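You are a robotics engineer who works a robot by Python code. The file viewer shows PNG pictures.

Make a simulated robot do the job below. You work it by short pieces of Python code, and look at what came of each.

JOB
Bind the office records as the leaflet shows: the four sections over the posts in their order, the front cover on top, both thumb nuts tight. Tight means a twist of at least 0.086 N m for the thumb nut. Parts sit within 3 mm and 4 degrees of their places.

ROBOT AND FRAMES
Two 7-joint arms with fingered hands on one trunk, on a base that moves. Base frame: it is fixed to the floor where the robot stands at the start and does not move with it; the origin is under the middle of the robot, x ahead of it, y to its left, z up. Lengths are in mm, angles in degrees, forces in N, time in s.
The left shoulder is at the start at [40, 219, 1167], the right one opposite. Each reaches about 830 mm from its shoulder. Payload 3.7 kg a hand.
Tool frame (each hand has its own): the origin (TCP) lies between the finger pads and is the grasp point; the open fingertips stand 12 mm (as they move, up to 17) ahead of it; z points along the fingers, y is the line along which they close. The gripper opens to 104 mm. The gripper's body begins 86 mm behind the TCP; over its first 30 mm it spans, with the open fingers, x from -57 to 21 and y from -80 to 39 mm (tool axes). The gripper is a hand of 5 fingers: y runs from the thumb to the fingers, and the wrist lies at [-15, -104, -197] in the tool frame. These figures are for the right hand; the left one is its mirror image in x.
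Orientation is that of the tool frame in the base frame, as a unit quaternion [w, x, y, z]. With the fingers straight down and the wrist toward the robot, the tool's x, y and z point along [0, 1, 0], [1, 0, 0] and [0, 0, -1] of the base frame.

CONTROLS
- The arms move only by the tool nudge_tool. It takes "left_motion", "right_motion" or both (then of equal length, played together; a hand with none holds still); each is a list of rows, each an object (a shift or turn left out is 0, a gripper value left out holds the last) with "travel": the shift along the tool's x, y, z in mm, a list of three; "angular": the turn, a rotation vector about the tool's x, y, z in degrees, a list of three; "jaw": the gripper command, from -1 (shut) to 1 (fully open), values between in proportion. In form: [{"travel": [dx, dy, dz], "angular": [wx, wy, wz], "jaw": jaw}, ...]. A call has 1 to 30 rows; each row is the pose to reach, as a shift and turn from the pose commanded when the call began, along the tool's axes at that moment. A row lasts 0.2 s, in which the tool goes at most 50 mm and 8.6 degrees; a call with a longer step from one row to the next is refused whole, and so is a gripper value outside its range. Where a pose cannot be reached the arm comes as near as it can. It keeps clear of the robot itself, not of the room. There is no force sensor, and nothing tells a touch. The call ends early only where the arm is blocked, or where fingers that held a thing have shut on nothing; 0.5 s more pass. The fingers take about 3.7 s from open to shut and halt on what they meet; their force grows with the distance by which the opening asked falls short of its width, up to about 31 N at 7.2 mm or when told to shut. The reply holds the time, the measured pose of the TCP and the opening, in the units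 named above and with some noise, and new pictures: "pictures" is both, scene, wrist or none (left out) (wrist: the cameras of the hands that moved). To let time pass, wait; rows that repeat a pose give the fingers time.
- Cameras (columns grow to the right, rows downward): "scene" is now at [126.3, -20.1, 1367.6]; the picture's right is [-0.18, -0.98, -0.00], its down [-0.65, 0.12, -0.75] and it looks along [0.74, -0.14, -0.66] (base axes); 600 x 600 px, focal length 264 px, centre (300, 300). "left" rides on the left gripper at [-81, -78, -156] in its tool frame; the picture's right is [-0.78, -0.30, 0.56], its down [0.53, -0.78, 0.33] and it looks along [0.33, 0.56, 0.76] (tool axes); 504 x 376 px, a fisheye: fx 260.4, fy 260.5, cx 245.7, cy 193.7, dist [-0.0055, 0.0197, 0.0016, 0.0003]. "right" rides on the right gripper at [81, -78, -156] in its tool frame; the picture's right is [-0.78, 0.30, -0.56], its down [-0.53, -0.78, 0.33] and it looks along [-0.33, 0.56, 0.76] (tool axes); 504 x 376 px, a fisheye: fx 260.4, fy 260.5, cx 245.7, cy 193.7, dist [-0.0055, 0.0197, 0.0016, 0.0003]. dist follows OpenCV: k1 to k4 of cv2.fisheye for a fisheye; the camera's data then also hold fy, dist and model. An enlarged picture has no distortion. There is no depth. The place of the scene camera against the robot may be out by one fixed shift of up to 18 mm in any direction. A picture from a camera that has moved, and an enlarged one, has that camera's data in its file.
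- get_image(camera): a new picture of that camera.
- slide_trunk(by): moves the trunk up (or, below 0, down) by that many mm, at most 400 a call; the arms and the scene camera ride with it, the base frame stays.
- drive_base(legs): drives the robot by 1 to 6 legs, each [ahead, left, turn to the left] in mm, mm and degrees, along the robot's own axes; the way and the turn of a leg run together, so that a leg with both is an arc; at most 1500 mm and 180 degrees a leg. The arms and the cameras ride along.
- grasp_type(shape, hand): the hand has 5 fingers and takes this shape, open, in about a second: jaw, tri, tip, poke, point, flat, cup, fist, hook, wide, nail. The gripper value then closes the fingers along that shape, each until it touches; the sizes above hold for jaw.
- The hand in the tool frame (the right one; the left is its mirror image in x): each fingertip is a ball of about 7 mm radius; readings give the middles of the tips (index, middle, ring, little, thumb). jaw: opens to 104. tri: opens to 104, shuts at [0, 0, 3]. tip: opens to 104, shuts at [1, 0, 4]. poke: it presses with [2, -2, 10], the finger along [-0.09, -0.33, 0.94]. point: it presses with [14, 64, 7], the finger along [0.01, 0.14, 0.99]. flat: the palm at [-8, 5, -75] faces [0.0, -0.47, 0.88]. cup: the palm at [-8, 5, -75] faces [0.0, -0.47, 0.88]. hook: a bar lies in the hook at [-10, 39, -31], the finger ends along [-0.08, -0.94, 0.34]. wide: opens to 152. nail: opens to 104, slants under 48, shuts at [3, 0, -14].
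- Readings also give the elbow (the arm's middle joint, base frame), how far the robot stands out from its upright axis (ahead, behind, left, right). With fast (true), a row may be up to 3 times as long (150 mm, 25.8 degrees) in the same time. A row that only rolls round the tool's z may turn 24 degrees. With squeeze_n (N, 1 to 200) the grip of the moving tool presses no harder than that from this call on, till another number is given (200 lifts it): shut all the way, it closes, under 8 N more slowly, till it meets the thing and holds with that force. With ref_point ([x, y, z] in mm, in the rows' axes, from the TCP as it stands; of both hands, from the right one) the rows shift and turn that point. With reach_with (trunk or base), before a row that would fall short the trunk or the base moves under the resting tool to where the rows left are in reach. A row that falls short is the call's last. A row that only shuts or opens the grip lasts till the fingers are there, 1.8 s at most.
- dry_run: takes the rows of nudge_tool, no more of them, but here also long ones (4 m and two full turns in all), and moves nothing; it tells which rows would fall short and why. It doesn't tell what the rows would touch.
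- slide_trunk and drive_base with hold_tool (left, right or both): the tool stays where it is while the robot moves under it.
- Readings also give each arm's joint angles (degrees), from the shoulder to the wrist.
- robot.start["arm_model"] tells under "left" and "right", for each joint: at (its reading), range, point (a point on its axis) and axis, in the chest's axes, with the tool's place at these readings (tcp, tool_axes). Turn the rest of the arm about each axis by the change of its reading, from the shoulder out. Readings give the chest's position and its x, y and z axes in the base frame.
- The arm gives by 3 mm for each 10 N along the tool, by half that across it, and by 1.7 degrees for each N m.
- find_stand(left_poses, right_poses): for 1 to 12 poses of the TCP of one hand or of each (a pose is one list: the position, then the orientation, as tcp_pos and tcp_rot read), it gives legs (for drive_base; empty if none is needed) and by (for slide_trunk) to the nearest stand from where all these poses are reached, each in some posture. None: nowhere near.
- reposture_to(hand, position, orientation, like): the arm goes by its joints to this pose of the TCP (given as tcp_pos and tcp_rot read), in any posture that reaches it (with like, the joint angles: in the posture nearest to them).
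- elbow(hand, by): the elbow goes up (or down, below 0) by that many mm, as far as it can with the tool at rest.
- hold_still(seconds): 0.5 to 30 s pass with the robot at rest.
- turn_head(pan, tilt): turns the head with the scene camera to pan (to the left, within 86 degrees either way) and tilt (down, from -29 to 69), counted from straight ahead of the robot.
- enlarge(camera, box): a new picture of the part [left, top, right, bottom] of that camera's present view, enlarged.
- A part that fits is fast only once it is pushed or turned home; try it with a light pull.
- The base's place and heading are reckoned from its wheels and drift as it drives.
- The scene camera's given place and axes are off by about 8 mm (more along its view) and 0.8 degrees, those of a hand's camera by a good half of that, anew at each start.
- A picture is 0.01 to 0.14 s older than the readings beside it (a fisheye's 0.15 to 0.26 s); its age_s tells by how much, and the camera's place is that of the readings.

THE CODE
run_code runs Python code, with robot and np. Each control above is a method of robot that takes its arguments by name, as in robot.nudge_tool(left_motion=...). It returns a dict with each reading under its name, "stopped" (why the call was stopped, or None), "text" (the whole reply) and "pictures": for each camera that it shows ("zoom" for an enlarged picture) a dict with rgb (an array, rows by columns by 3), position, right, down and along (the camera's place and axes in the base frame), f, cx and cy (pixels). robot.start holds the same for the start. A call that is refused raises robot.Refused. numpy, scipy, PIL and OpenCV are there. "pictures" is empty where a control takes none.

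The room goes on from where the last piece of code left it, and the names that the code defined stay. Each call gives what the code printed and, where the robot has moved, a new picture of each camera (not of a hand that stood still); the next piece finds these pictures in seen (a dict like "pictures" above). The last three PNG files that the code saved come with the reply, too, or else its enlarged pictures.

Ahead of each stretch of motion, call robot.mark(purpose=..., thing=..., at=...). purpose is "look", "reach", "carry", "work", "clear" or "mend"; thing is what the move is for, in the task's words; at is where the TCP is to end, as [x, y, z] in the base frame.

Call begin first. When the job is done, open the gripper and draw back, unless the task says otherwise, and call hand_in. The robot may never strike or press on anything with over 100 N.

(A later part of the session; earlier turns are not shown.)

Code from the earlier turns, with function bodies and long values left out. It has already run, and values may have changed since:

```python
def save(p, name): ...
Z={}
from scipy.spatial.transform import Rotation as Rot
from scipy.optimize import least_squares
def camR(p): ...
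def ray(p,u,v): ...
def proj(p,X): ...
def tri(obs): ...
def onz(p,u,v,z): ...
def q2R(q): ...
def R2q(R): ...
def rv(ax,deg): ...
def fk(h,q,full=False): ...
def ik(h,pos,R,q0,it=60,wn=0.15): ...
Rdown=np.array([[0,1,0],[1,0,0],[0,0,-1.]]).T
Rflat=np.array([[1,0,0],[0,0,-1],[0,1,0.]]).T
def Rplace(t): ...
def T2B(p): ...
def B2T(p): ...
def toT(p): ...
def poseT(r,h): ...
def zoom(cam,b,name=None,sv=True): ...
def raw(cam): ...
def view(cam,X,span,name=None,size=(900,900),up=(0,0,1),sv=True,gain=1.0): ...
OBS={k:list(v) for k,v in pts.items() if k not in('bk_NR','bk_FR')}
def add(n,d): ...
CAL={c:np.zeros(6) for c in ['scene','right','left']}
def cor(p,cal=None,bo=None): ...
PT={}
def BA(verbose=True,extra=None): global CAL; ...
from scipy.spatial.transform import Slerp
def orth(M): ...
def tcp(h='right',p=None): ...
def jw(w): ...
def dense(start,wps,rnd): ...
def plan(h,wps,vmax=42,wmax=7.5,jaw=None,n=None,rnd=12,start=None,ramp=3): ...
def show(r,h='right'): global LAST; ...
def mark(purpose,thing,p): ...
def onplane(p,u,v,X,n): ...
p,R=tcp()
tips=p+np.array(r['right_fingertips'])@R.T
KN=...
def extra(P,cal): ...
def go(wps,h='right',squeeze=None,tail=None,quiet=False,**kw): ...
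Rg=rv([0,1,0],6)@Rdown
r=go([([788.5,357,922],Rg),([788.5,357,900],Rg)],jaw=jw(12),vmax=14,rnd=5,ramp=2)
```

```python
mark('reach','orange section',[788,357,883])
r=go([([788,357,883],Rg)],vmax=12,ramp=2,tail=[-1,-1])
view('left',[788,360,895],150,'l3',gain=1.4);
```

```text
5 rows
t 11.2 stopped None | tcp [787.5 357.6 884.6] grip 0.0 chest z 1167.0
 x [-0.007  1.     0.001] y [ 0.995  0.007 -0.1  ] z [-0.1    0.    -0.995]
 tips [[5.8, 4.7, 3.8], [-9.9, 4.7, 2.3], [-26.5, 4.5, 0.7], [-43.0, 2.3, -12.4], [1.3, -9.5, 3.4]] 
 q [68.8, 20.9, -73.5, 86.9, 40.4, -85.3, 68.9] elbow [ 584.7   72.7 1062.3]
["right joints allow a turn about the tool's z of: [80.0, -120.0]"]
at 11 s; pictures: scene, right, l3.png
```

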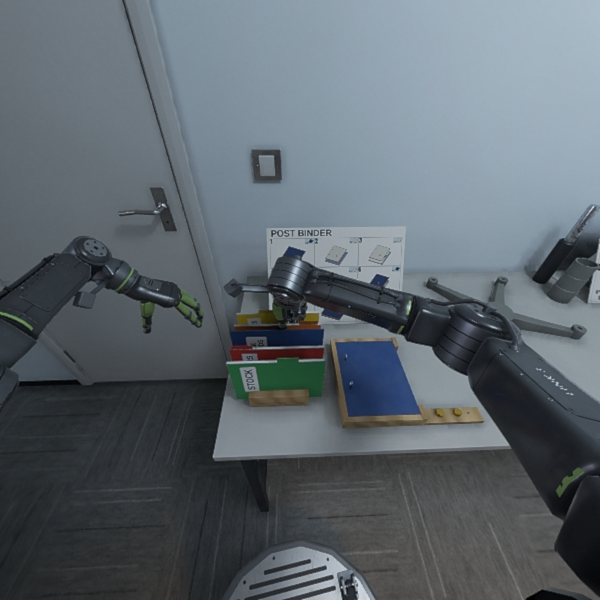

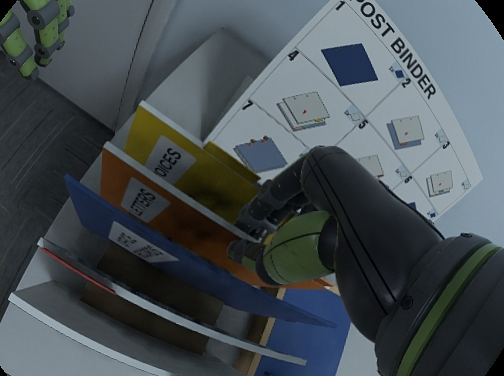

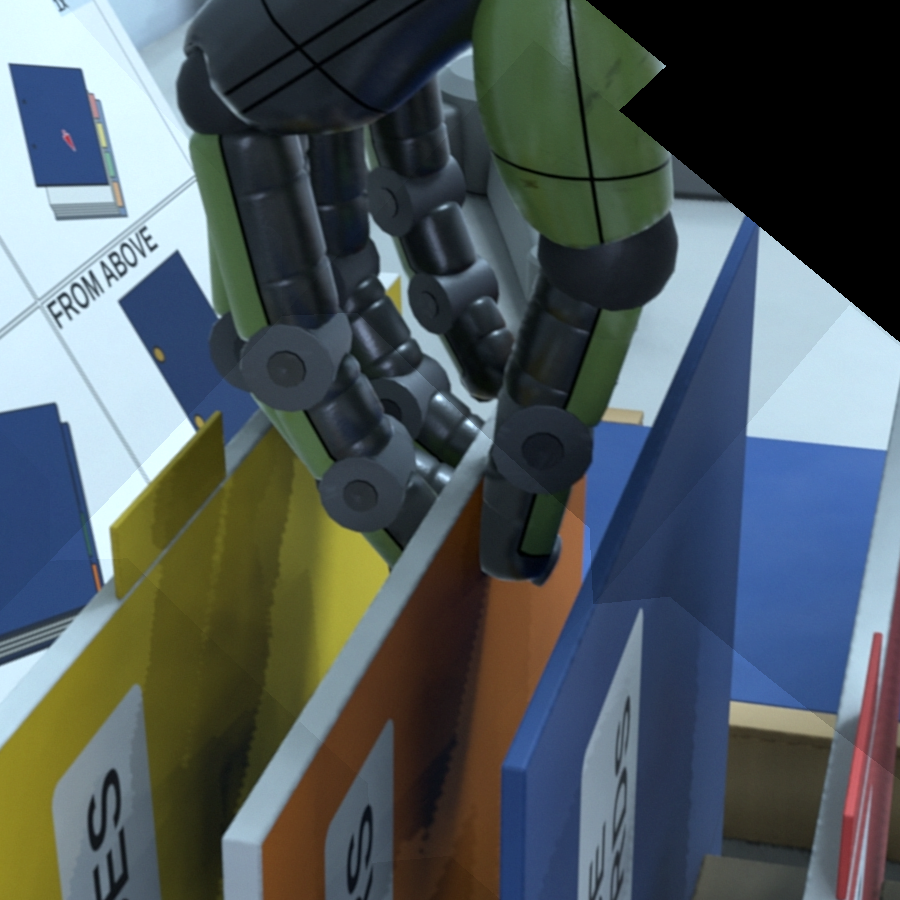

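```python
mark('carry','orange section',[788,300,1062])
r=go([([788,357,940],Rg),([788,300,1062],Rg)],vmax=28)
view('scene',[788,310,990],330,'s3',gain=1.4);
```

```text
9 rows
t 14.2 stopped None | tcp [ 790.3  302.5 1060.4] grip 0.7 chest z 1167.2
 x [ 0.012  1.    -0.006] y [ 0.993 -0.012 -0.117] z [-0.117 -0.005 -0.993]
 tips [[6.7, 6.4, 3.8], [-7.8, 5.4, 4.0], [-27.0, 2.3, -0.3], [-42.2, 1.7, -13.2], [1.3, -6.8, 3.2]] 
 q [84.3, 26.3, -62.3, 90.5, 55.1, -102.3, 60.7] elbow [ 594.    43.1 1147.7]
["right joints allow a turn about the tool's z of: [90.0, -120.0]"]
at 14 s; pictures: scene, right, s3.png
```

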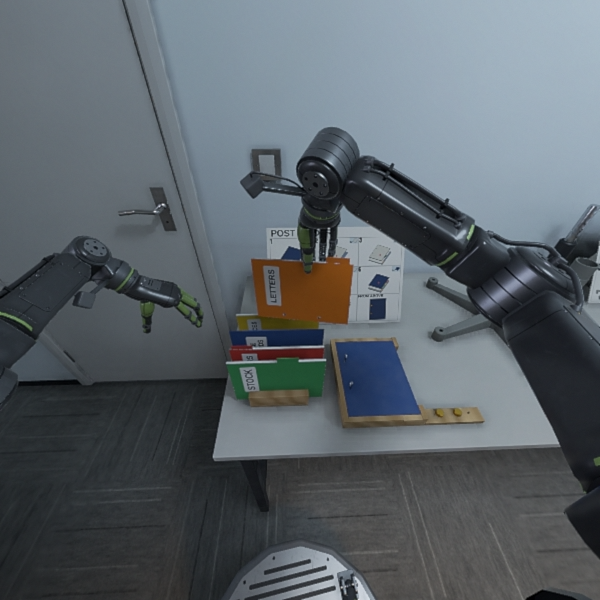

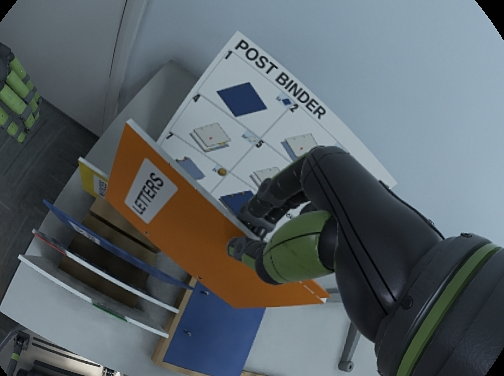

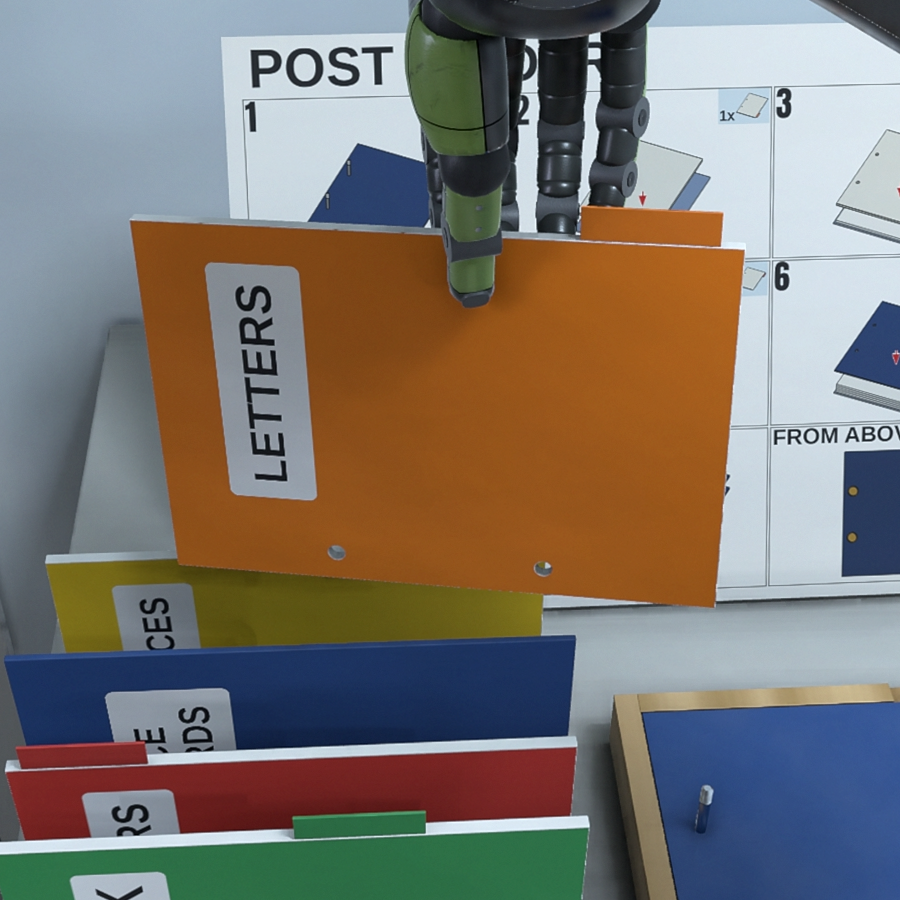

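```python
def SM(e=12,W=210,H=148): return dict(TL=(W/2,0,e-H),TR=(-W/2,0,e-H),BL=(W/2,0,e),BR=(-W/2,0,e),h2=(40,0,0),h1=(-40,0,0))
def fitsheet(obs,model=None,free_e=False,W=210,H=148,e=12):
    p,R=tcp()
    def f(x):
        Rs=R@Rot.from_rotvec(x[3:6]).as_matrix();o=p+R@x[:3];M=SM(x[6] if free_e else e,W,H)
        return np.concatenate([proj(cor(Z[n]),o+Rs@np.array(M[k]))[0]-uv for n,d in obs.items() for k,uv in d.items()]+[[1e-3*(x[6]-e)]])
    s=least_squares(f,[10,0,125,0,0,0,e]);x=s.x
    G=(x[:3],Rot.from_rotvec(x[3:6]).as_matrix())
    print('in tool',x[:3],'rot',np.degrees(x[3:6]),'e',round(x[6],1),'res',s.fun[:-1])
    o=p+R@G[0];Rs=R@G[1]
    print('holes',o-40*Rs[:,0],o+40*Rs[:,0],'tilt',np.degrees(np.arcsin(-Rs[2,2])).round(1),'roll',np.degrees(np.arcsin(Rs[2,0])).round(1))
    return G
G=fitsheet({'s3':dict(TL=(131,221),TR=(744,250),BL=(177,563),BR=(715,607),h2=(336.5,552),h1=(543,569))},free_e=True)
p,R=tcp()
view('right',p+R@(G[0]+G[1]@[0,0,-80]),330,'r3',up=-R[:,1],gain=1.3,size=(1100,800))
view('scene',p+R@(G[0]),130,'s4',gain=1.3,size=(600,400));
view('scene',[722,198,790],130,'s5',gain=1.3,size=(600,600));
```

```text
in tool [ 12.4  -0.3 126.6] rot [ 1.3 -0.9 11.7] e 11.8 res [-0.8 -0.8  0.8  0.1  1.5  0.7 -1.3  0.   0.3  0.4 -0.3 -0.4]
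holes [766.9 275.3 936.5] [783.7 353.4 932.7] tilt 81.8 roll -2.7
at 14 s; pictures: r3.png, s4.png, s5.png
```

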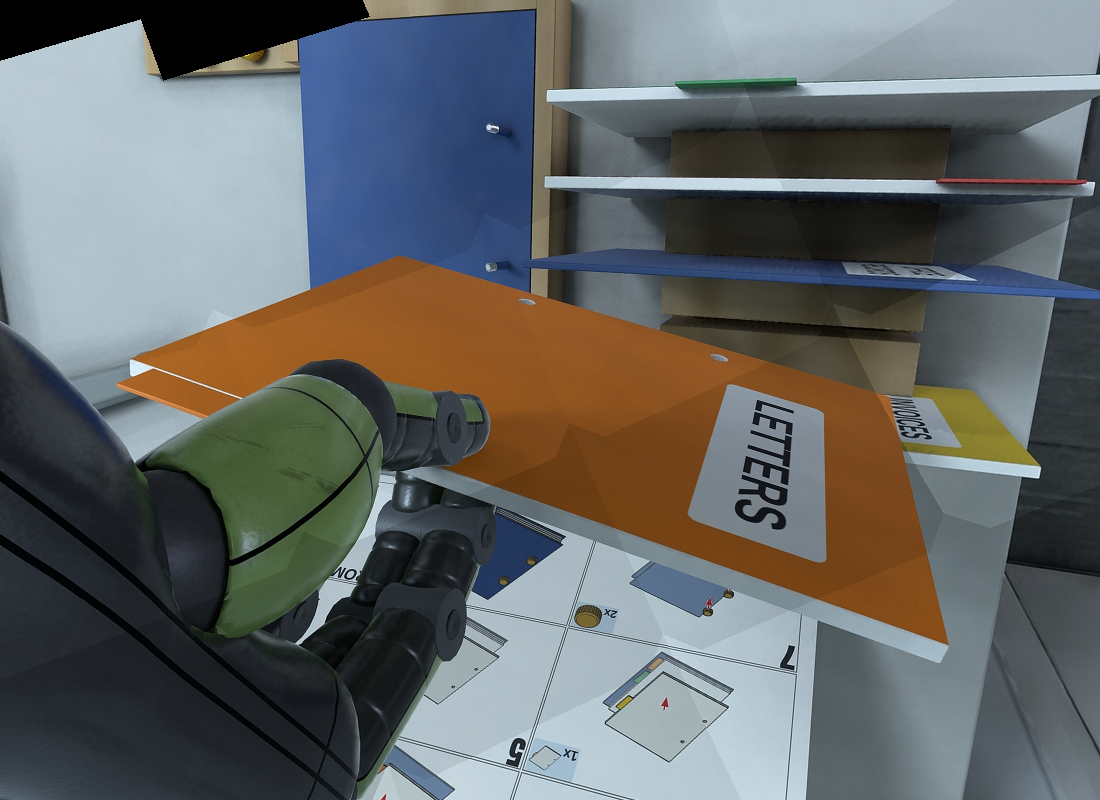

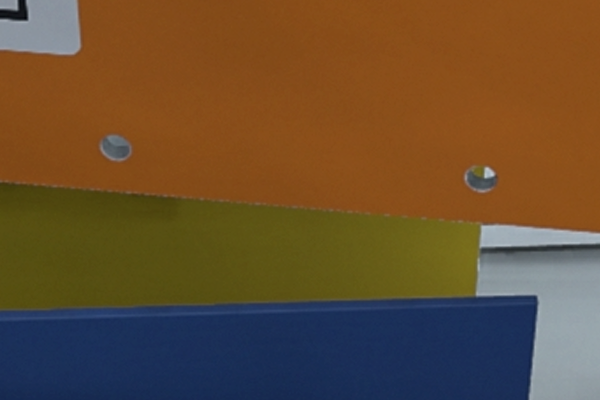

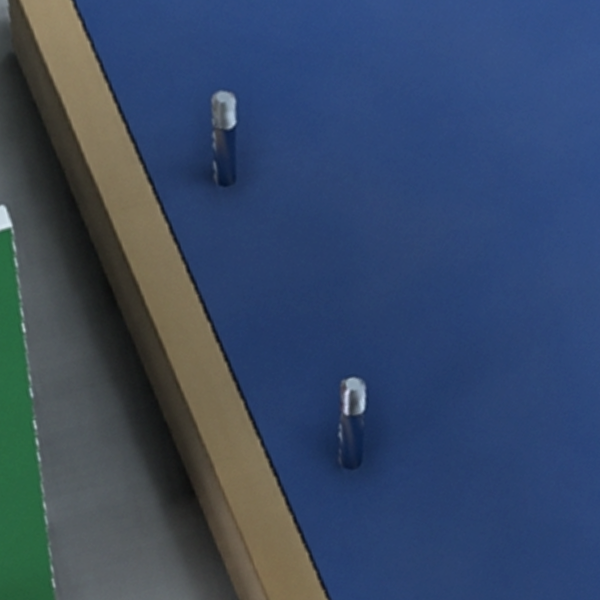

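```python
G=fitsheet({'s3':dict(TL=(131,221),TR=(744,250),BL=(177,563),BR=(715,607),h2=(336.5,552),h1=(543,569)),'r3':dict(TL=(948,645),TR=(130,360),BL=(884,393),BR=(400,256),h1=(527,301.5),h2=(719,358))})
BOX={'green':([677,266,742],[683,476,909]),'red':([713,266,742],[719,476,909]),'blue':([750,263,742],[754,479,915]),'yellow':([821,266,742],[827,476,909]),
 'rack':([661,300,742],[843,441,786]),'tray':([602,36,742],[843,226,773]),'p1':([679,195,742],[685,201,803]),'p2':([759,195,742],[765,201,803]),'leaf':([930,-20,742],[1050,400,1030]),'table':([550,-900,700],[1150,510,742])}
def sheetpts(G,W=216,H=166,e=14):
    g=np.array([(x,y,z) for x in np.linspace(-W/2,W/2,28) for z in np.linspace(e-H,e,22) for y in (0,5)]);return G[0]+g@G[1].T
def clear(G):
    g=sheetpts(G);Pk,Rk=plan.last;out=[]
    for p,R in zip(Pk,Rk):
        X=p+g@R.T
        d={k:np.linalg.norm(np.maximum(0,np.maximum(np.array(a)-X,X-np.array(b))),axis=1).min() for k,(a,b) in BOX.items()}
        k=min(d,key=d.get);out.append('%s %.0f'%(k,d[k]))
    print(out)
def toolfor(G,o,tilt,yaw=0,roll=0):
    Rs=rv([0,0,1],yaw)@Rplace(tilt)@rv([0,0,1],roll);R=Rs@G[1].T;return np.array(o,float)-R@G[0],R
p,R=tcp()
tg=toolfor(G,[722,172,838],6);print(tg[0])
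def mid(Ra,Rb,t): return Slerp([0,1],Rot.from_matrix([Ra,Rb]))(t).as_matrix()
wps=[([765,190,1035],mid(R,tg[1],0.3)),([725,75,950],mid(R,tg[1],0.72)),tg]
rows=plan('right',wps,rnd=30);clear(G);print(len(rows))
print(robot.dry_run(right_motion=rows)['text'])
```

```text
in tool [ 12.6  -2.  125.8] rot [ 1.3 -1.  11.7] e 12.0 res [-3.   0.3  0.3  0.2  0.6  2.6 -0.9  1.4 -0.5  1.5 -0.5  0.5 -1.5 -0.1 -1.7  0.3  4.   3.6 -2.1  0.2 -1.4  0.9 -1.4  0. ]
holes [765.3 275.5 937.6] [782.2 353.6 933.6] tilt 81.7 roll -2.9
[707.4  46.9 849.3]
['blue 8', 'blue 2', 'blue 0', 'blue 2', 'blue 3', 'blue 4', 'blue 1', 'blue 0', 'blue 0', 'blue 11', 'yellow 23', 'yellow 31', 'yellow 41', 'yellow 52', 'p1 41', 'p1 34', 'p1 30']
17
every row is in reach
right fingertips at the last pose, as now bent (base frame): [[654.0, -299.0, 841.0], [641.0, -293.0, 840.0], [623.0, -286.0, 839.0], [603.0, -290.0, 838.0], [648.0, -295.0, 854.0]]
at 14 s; pictures: scene
```

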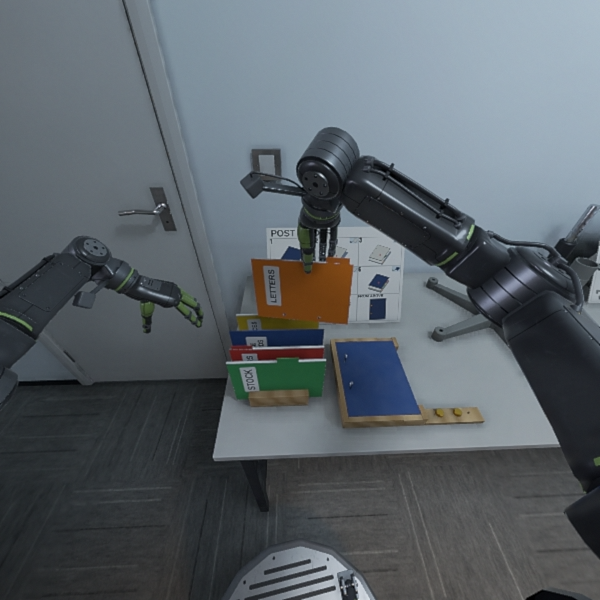

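```python
wps=[([775,190,1075],mid(R,tg[1],0.25)),([735,70,990],mid(R,tg[1],0.62)),tg]
rows=plan('right',wps,rnd=30);clear(G);print(len(rows))
print(robot.dry_run(right_motion=rows)['text'])
```

```text
['blue 11', 'blue 12', 'blue 19', 'blue 27', 'blue 32', 'blue 31', 'blue 27', 'blue 27', 'blue 32', 'blue 40', 'yellow 40', 'yellow 42', 'yellow 48', 'p1 55', 'p1 42', 'p1 34', 'p1 30']
17
every row is in reach
right fingertips at the last pose, as now bent (base frame): [[654.0, -299.0, 841.0], [641.0, -293.0, 840.0], [623.0, -286.0, 839.0], [603.0, -290.0, 838.0], [648.0, -295.0, 854.0]]
at 14 s; pictures: scene
```

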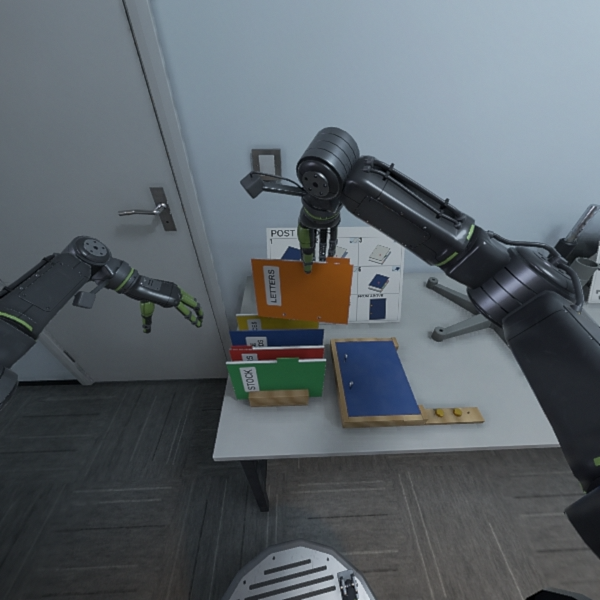

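```python
mark('carry','orange section',tg[0])
r=go(wps,rnd=30)
view('scene',[722,120,820],330,'s3',gain=1.4)
view('right',[722,175,820],260,'r3',gain=1.3,size=(1200,600));
```

```text
17 rows
t 18.8 stopped None | tcp [708.   47.  846.8] grip 0.9 chest z 1166.9
 x [0.977 0.009 0.211] y [ 0.21 -0.12 -0.97] z [ 0.017  0.993 -0.119]
 tips [[6.5, 5.7, 4.4], [-5.3, 4.8, 2.7], [-26.9, 3.2, -0.1], [-42.2, 1.7, -13.2], [2.5, -7.9, 3.4]] 
 q [20.0, 68.8, -33.5, 77.3, 122.2, -65.8, 73.9] elbow [ 387.1 -151.5 1056.3]
["right joints allow a turn about the tool's z of: [60.0, -130.0]"]
at 19 s; pictures: scene, right, s3.png, r3.png
```

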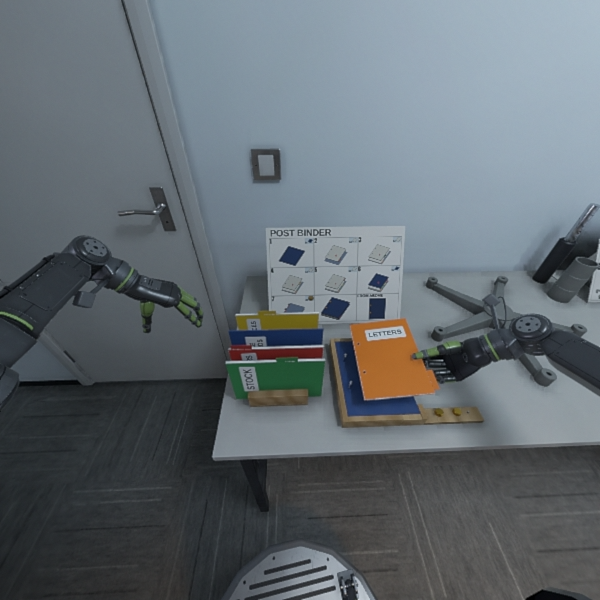

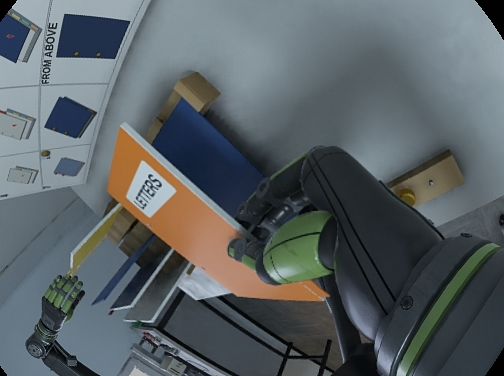

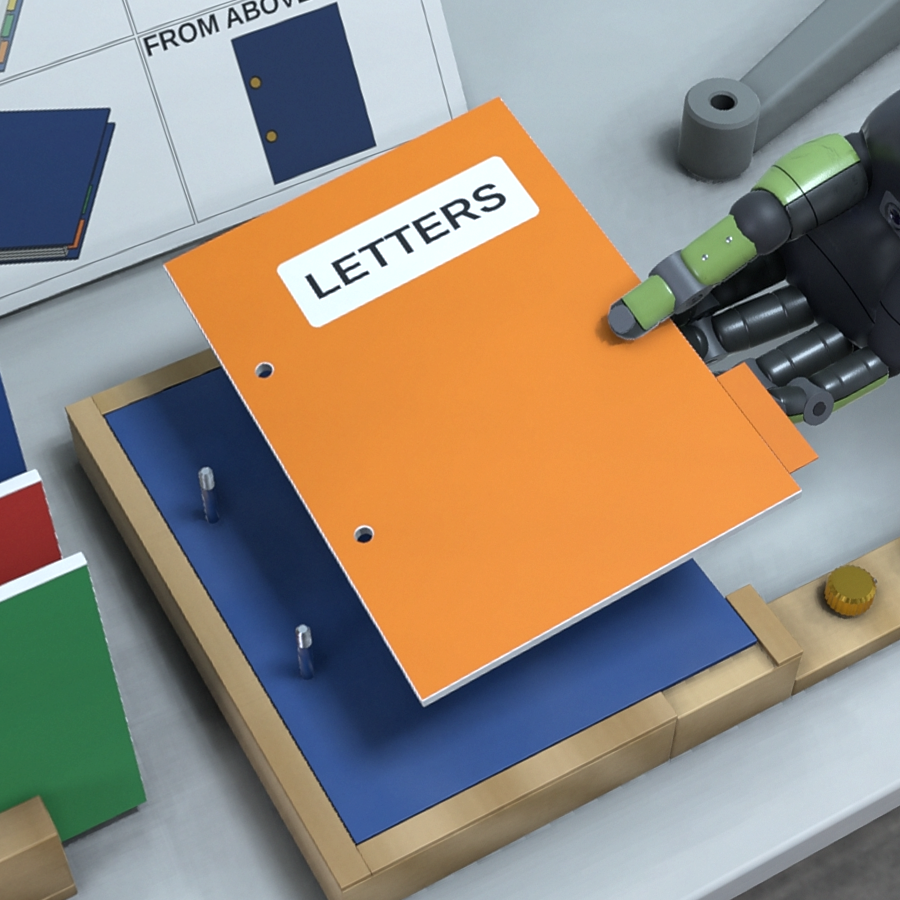

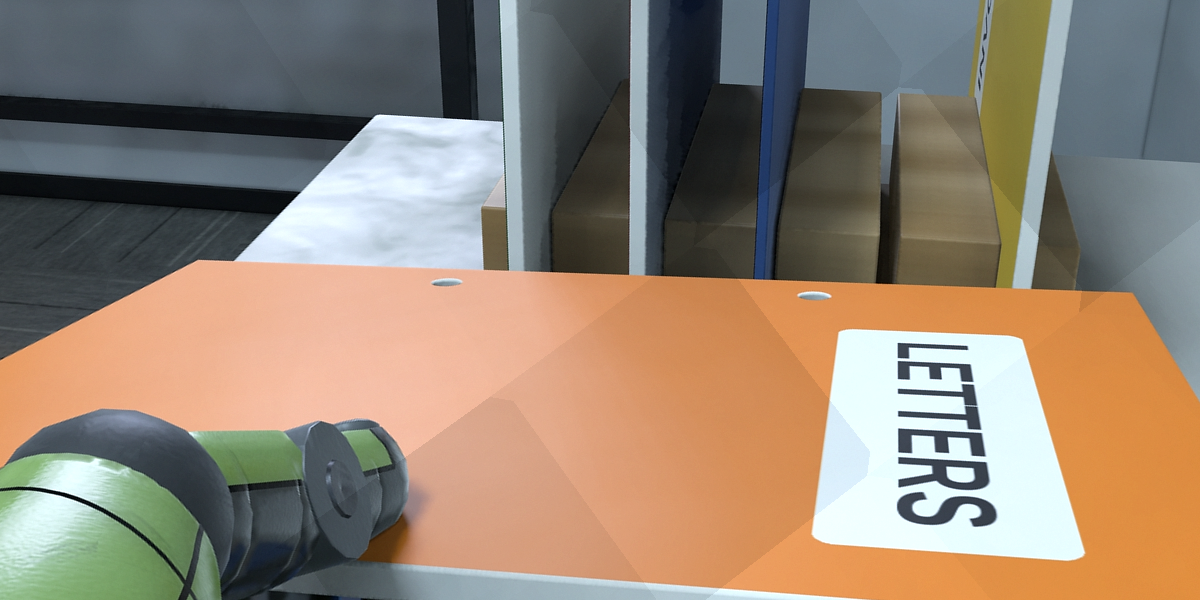

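```python
ob={'s3':dict(TL=(499,98),TR=(801,490),BL=(166,265),BR=(422,700),h2=(264.5,370),h1=(364,534)),'r3':dict(BL=(1133,293),BR=(198,260),h1=(447,282.5),h2=(814,296))}
G=fitsheet(ob)
G=fitsheet({'s3':ob['s3']})
for k in ['post1','post2','tr_NL','tr_FL']: print(k,proj(cor(Z['s3']),PT[k]))
view('left',[730,190,810],280,'l4',gain=1.2,size=(1000,700))
view('right',[780,130,800],420,'r4',gain=1.2,size=(1100,1100))
view('right',[615,-20,765],140,'r4n',gain=1.2,size=(700,700));
```

```text
in tool [ 16.5   7.  121.9] rot [-4.8 -0.2  9.2] e 12.0 res [ 2.1  0.6  7.3 -1.   1.9 11.8  6.2  9.5  4.3 10.9  5.   9.6 13.  -3.3 -0.1 -2.9  3.1 -3.6  9.1 -3.6]
holes [687.8 167.9 826.8] [767.7 166.7 831.1] tilt 11.7 roll 3.1
in tool [ 21.3   8.5 121.2] rot [-2.8  0.3  8.5] e 12.0 res [ 0.7 -0.2 -0.3 -0.  -1.2 -0.1 -0.1 -0.5  0.8  0.7  0.2  0.1]
holes [692.8 167.2 825.8] [772.6 165.7 831.2] tilt 9.6 roll 3.9
post1 [[302.9 630.6]]
post2 [[205.9 472.5]]
tr_NL [[341.2 887.9]]
tr_FL [[ 64.6 407.4]]
at 19 s; pictures: l4.png, r4.png, r4n.png
```

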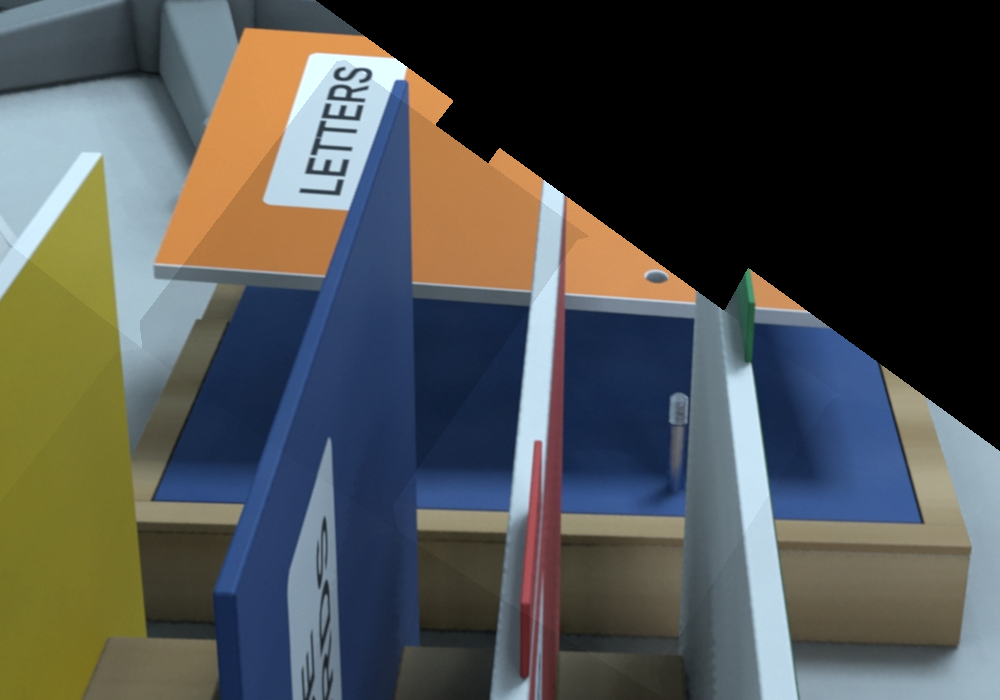

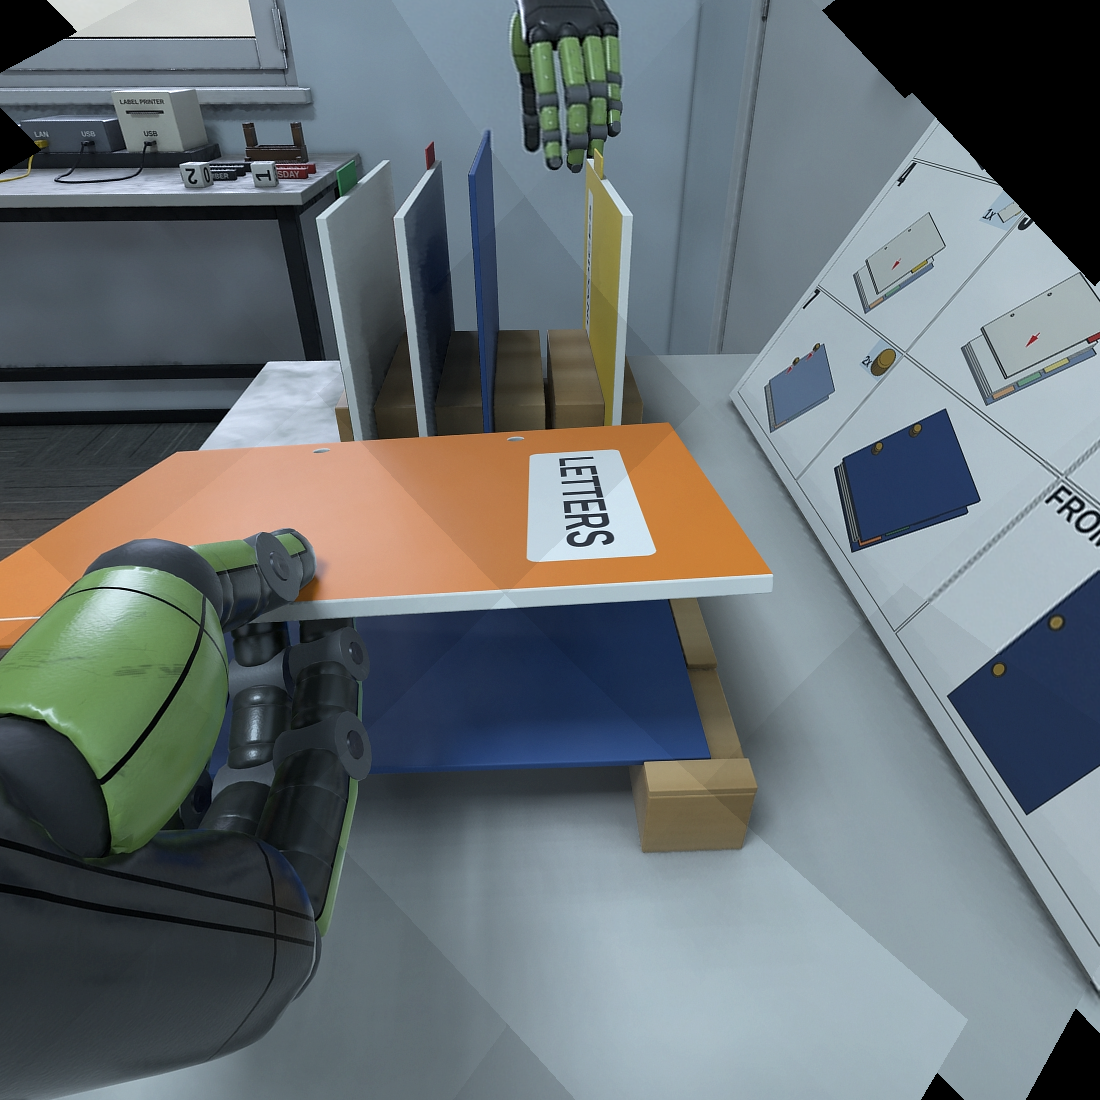

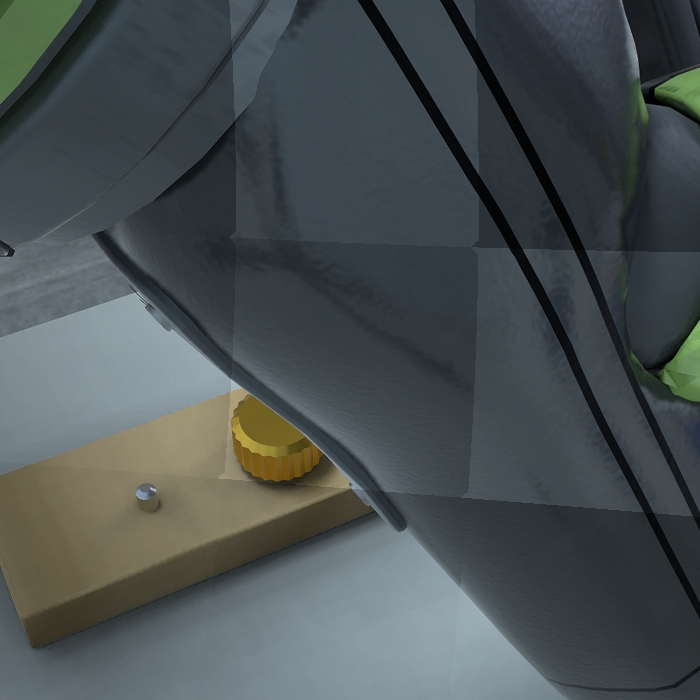

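```python
d4=dict(g_TR=(316,217),g_TRb=(326,220),r_TR=(394,215),y_TR=(622,214),b_TR=(469,175),tr_FR=(749,759),st_F=(650,791),g_TLb=(389,160),y_TL=(586,161))
for k,uv in d4.items(): print(k,proj(cor(Z['r4']),PT[k])[0]-uv)
dl=dict(y_TR=(103,154),b_TR=(408,81),post1=(679,396),tr_NL=(970,544),gt_R=(749,270),gt_L=(753,302))
for k,uv in dl.items(): print(k,proj(cor(Z['l4']),PT[k])[0]-uv)
ds=dict(post1=(303,629),post2=(206,471),tr_NL=(341,888),tr_FL=(65,407),st_N1=(750,585),st_N2=(802,652),st_N3=(779,664),g_TR=(87,564),g_TRb=(82,552),r_TR=(41,480))
for k,uv in ds.items(): print(k,proj(cor(Z['s3']),PT[k])[0]-uv)
ob['l4']=dict(TL=(245,28),BL=(154,265),h1=(656,276))
G=fitsheet({k:ob[k] for k in ['s3','l4']})
print(poseT(r,'right')[0],tcp()[0])
```

```text
g_TR [ 3.  -0.1]
g_TRb [ 2.5 -4.7]
r_TR [3.2 0.8]
y_TR [7.3 0.7]
b_TR [ 6.2 -1.1]
tr_FR [19.  30.4]
st_F [13.5  8.4]
g_TLb [ 2.1 -1.3]
y_TL [ 3.7 -3.5]
y_TR [1.3 8.2]
b_TR [-0.1  8.9]
post1 [0.2 9.4]
tr_NL [1.  9.9]
gt_R [ -8.1 -51.2]
gt_L [5.  7.9]
post1 [-0.1  1.6]
post2 [-0.1  1.5]
tr_NL [ 0.2 -0.1]
tr_FL [-0.4  0.4]
st_N1 [0.6 0.3]
st_N2 [ 0.6 -0.2]
st_N3 [0.  0.2]
g_TR [-0.   0.6]
g_TRb [-0.2 -0.1]
r_TR [-0.1  1.1]
in tool [ 19.1   5.5 122.2] rot [-3.6  0.3  9.6] e 12.0 res [ 1.6  0.6  2.6 -2.6 -0.7  4.8 -0.8  1.6  0.7  4.  -0.3  2.3  0.8  0.7 -5.4 -4.7 -2.2 -1. ]
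holes [690.  168.7 829. ] [769.9 167.  832.8] tilt 10.4 roll 2.8
[710.3  45.3 846.9] [708.   47.  846.8]
at 19 s; pictures: none, as the robot has not moved
```

```python
d4['tr_FR']=(757,790);dl.pop('gt_R');dl.pop('gt_L');d4.pop('g_TRb')
add('r4',d4);add('l4',dl);Z['s3a']=Z['s3'];add('s3a',ds)
Z['r4a']=Z['r4'];Z['l4a']=Z['l4'];Z['r3a']=Z['r3']
for k in OBS: OBS[k]=[({'r4':'r4a','l4':'l4a'}.get(n,n),u,v) for n,u,v in OBS[k]]
ob['r4']=dict(TL=(772,575),BL=(668,423),BR=(177,452),h1=(322,450.5),h2=(515.5,439))
SH=[{'s3a':ob['s3'],'r3a':ob['r3'],'l4a':ob['l4'],'r4a':ob['r4']}]
def gkey(p): return (p['cam'],)+tuple(np.round(p['position'],1))
def cor2(p,c,cal=None,bo=None):
    cal=cal or CAL;return cor(p,{p['cam']:cal[p['cam']]+c},bo)
PRI={'scene':np.array([.4]*3+[.04]*3),'right':np.array([1.5]*3+[.25]*3),'left':np.array([1.5]*3+[.25]*3)}
def BA2():
    global CAL,GC
    ks=[k for k in OBS if len(OBS[k])>1];X0=np.array([PT[k] if k in PT else tri([(cor(Z[n]),u,v) for n,u,v in OBS[k]])[0] for k in ks])
    byv={}
    for i,k in enumerate(ks):
        for n,u,v in OBS[k]: byv.setdefault(n,[]).append((i,u,v))
    byv={n:np.array(a) for n,a in byv.items()}
    names=set(byv)|{n for s in SH for n in s}|{k[0] for k in KN}
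    gs=sorted({gkey(Z[n]) for n in names});gi={n:gs.index(gkey(Z[n])) for n in names}
    a0=21;a1=a0+6*len(gs);a2=a1+6*len(SH);M=SM()
    def f(x,det=False):
        cal={'scene':x[:6],'right':x[6:12],'left':x[12:18]};bo=x[18:21];gc=x[a0:a1].reshape(-1,6);X=x[a2:].reshape(-1,3);res=[];dd={}
        C={n:cor2(Z[n],gc[gi[n]],cal,bo) for n in names}
        for n,a in byv.items():
            e=proj(C[n],X[a[:,0].astype(int)])-a[:,1:];dd[n]=e;res.append(e.ravel())
        for s,y in zip(SH,x[a1:a2].reshape(-1,6)):
            Rs=Rot.from_rotvec(np.radians(y[3:])).as_matrix()@Rflat
            for n,d in s.items():
                e=proj(C[n],y[:3]+np.array([M[k] for k in d])@Rs.T)-np.array(list(d.values()));dd['sh'+n]=e;res.append(e.ravel())
        if det: return dd
        res+=[x[:3]/10,x[3:6]/.6,x[6:9]/3,x[9:12]/.35,x[12:15]/3,x[15:18]/.35,bo/[8,8,.6]]+[c/PRI[g[0]] for c,g in zip(gc,gs)]
        P=dict(zip(ks,X))
        e=[np.linalg.norm(P[c+'_TL']-P[c+'_TR'])-210 for c in 'groy']+[(P[k][2]-P['g_TL'][2])*2 for k in ['g_TR','y_TL','y_TR','o_TL','o_TR','r_TL','r_TR']]
        e+=[(np.linalg.norm(P['post1']-P['post2'])-80)*5,(P['post1'][2]-P['post2'][2])*5]+[(P[k][2]-P['tr_NL'][2])*3 for k in ['tr_FL','tr_FR','st_F','st_N1','st_N2','st_N3']]
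        for n,Xk,uv in KN: e+=list((proj(C[n],Xk)[0]-uv)/Z[n]['f']*np.linalg.norm(Xk-Z[n]['position'])/1.5)
        return np.concatenate(res+[e])
    x0=np.r_[CAL['scene'],CAL['right'],CAL['left'],0,-3,0,np.zeros(a1-a0),np.tile([730,168,830,-10,0,0],len(SH)),X0.ravel()]
    s=least_squares(f,x0,loss='soft_l1',f_scale=2,x_scale='jac');x=s.x
    CAL={'scene':x[:6],'right':x[6:12],'left':x[12:18]};GC=dict(zip(gs,x[a0:a1].reshape(-1,6)))
    with np.printoptions(precision=2):
        print(CAL)
        for g in gs: print(g[0],np.array(g[1:]),GC[g])
        print('sheets',x[a1:a2])
    print({n:round(float(np.sqrt((e**2).sum(1).mean())),2) for n,e in f(x,True).items()})
    for k,X in zip(ks,x[a2:].reshape(-1,3)): PT[k]=X;print(k,X,end='; ')
BA2()
```

```text
{'scene': array([ 1.4 ,  7.63, -3.46, -0.08, -0.1 , -0.27]), 'right': array([ 2.77,  1.24, -6.54, -0.02, -0.07,  0.05]), 'left': array([ -3.88,   3.32, -10.36,  -0.26,  -0.04,  -0.01])}
left [ 282.3  234.9 1147.7] [-0.97 -0.03 -0.11 -0.01  0.   -0.13]
left [ 564.5  458.8 1146.5] [-1.04 -0.85 -0.21 -0.12 -0.04 -0.05]
left [ 706.7  686.  1041. ] [ 0.2   0.24 -0.62  0.03  0.04  0.02]
left [ 706.8  684.  1042.9] [ 0.93  1.48 -0.38 -0.03 -0.02  0.16]
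right [ 398.3  -10.5 1245.6] [ 1.18 -0.02 -1.91 -0.1   0.05  0.  ]
right [ 587.2  188.7 1246.9] [-0.24  1.03  0.68 -0.04 -0.02  0.1 ]
right [ 713.7  455.6 1101.1] [-0.34  0.19  0.53  0.   -0.06 -0.01]
right [770.1 -97.1 957.6] [ 0.11 -0.87 -0.7   0.13 -0.   -0.06]
scene [ 120.6   42.6 1367.6] [ 0.02 -0.07 -0.03  0.03  0.01 -0.01]
scene [ 346.7  337.  1367.6] [-0.01  0.09 -0.04  0.01 -0.   -0.01]
scene [ 347.9  336.  1367.1] [ 0.    0.07  0.1  -0.04 -0.    0.  ]
scene [ 348.7  338.8 1367.2] [-0.01 -0.07 -0.03 -0.   -0.    0.01]
sheets [727.6  167.48 827.68 -10.89  -2.98  -1.44]
{'rack': 0.76, 'r_rack': 1.14, 'l_rack': 1.05, 's1': 0.99, 'r1': 0.94, 'l1': 0.97, 'l2': 0.73, 's2': 0.85, 'r4a': 1.73, 's3a': 1.07, 'r2': 1.37, 'l4a': 1.18, 'tray': 0.61, 'r_tray': 1.05, 'shs3a': 5.67, 'shr3a': 0.75, 'shl4a': 2.03, 'shr4a': 0.82}
g_TL [676.6 476.7 896.4]; g_TR [675.8 266.8 896.2]; g_BR [675.6 267.5 748.9]; r_TR [711.8 266.8 896.4]; r_TL [712.1 476.6 896.5]; b_TL [749.8 479.5 914.4]; b_TR [749.  263.5 914.2]; o_TL [784.8 476.5 896.3]; o_TR [783.9 266.5 896.1]; y_TL [821.1 476.5 896.2]; y_TR [820.1 266.4 896.4]; y_BR [821.1 268.  746.7]; post1 [680.3 198.1 801.6]; post2 [760.3 197.8 801.7]; post1b [680.9 198.1 771.8]; post2b [761.  198.2 772.7]; tr_NL [600.4 226.5 772.1]; tr_NLb [600.2 226.1 741.1]; tr_FL [840.5 225.8 772. ]; tr_FR [840.   35.7 772.2]; g_BL [676.5 477.3 748.3]; g_TLb [681.3 476.7 896.1]; g_TRb [680.3 266.3 896.5]; st_F [806.6  36.4 772.3]; st_N1 [632.7  36.  772.1]; st_N2 [599.2  36.6 772. ]; st_N3 [599.   47.2 772.1]; leaf_BR [928.6 -15.6 742.2]; gt_L [676.3 370.4 908.8]; gt_R [676.5 324.2 908. ]; yt_L [820.8 420.2 909.2]; yt_R [820.8 374.2 908.5]; rk_L [660.2 441.8 785. ]; rk_R [659.1 301.5 783.9];
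at 19 s; pictures: none, as the robot has not moved
```

```python
r=robot.hold_still(seconds=1.0);show(r)
view('scene',[722,120,820],330,'s3',gain=1.4)
view('left',[730,190,810],280,'l4',gain=1.2,size=(1000,700))
view('right',[780,130,800],420,'r4',gain=1.2,size=(1100,1100));
for n in ['s3','l4','r4']: print(Z[n]['position'],Z[n+'a']['position'])
```

```text
t 19.8 stopped None | tcp [707.8  46.8 846.9] grip 0.0 chest z 1166.9
 x [0.977 0.009 0.211] y [ 0.211 -0.12  -0.97 ] z [ 0.017  0.993 -0.119]
 tips [[5.8, 6.6, 3.7], [-8.1, 4.7, 3.5], [-27.4, 1.2, 0.3], [-42.2, 1.7, -13.2], [1.5, -8.2, 2.8]] 
 q [19.9, 68.9, -33.4, 77.3, 122.2, -65.9, 73.8] elbow [ 387.1 -151.5 1056.3]
[ 347.9  336.  1367.1] [ 347.9  336.  1367.1]
[ 706.7  684.1 1042.8] [ 706.8  684.  1042.9]
[769.9 -97.3 957.7] [770.1 -97.1 957.6]
at 20 s; pictures: scene, s3.png, l4.png, r4.png
```

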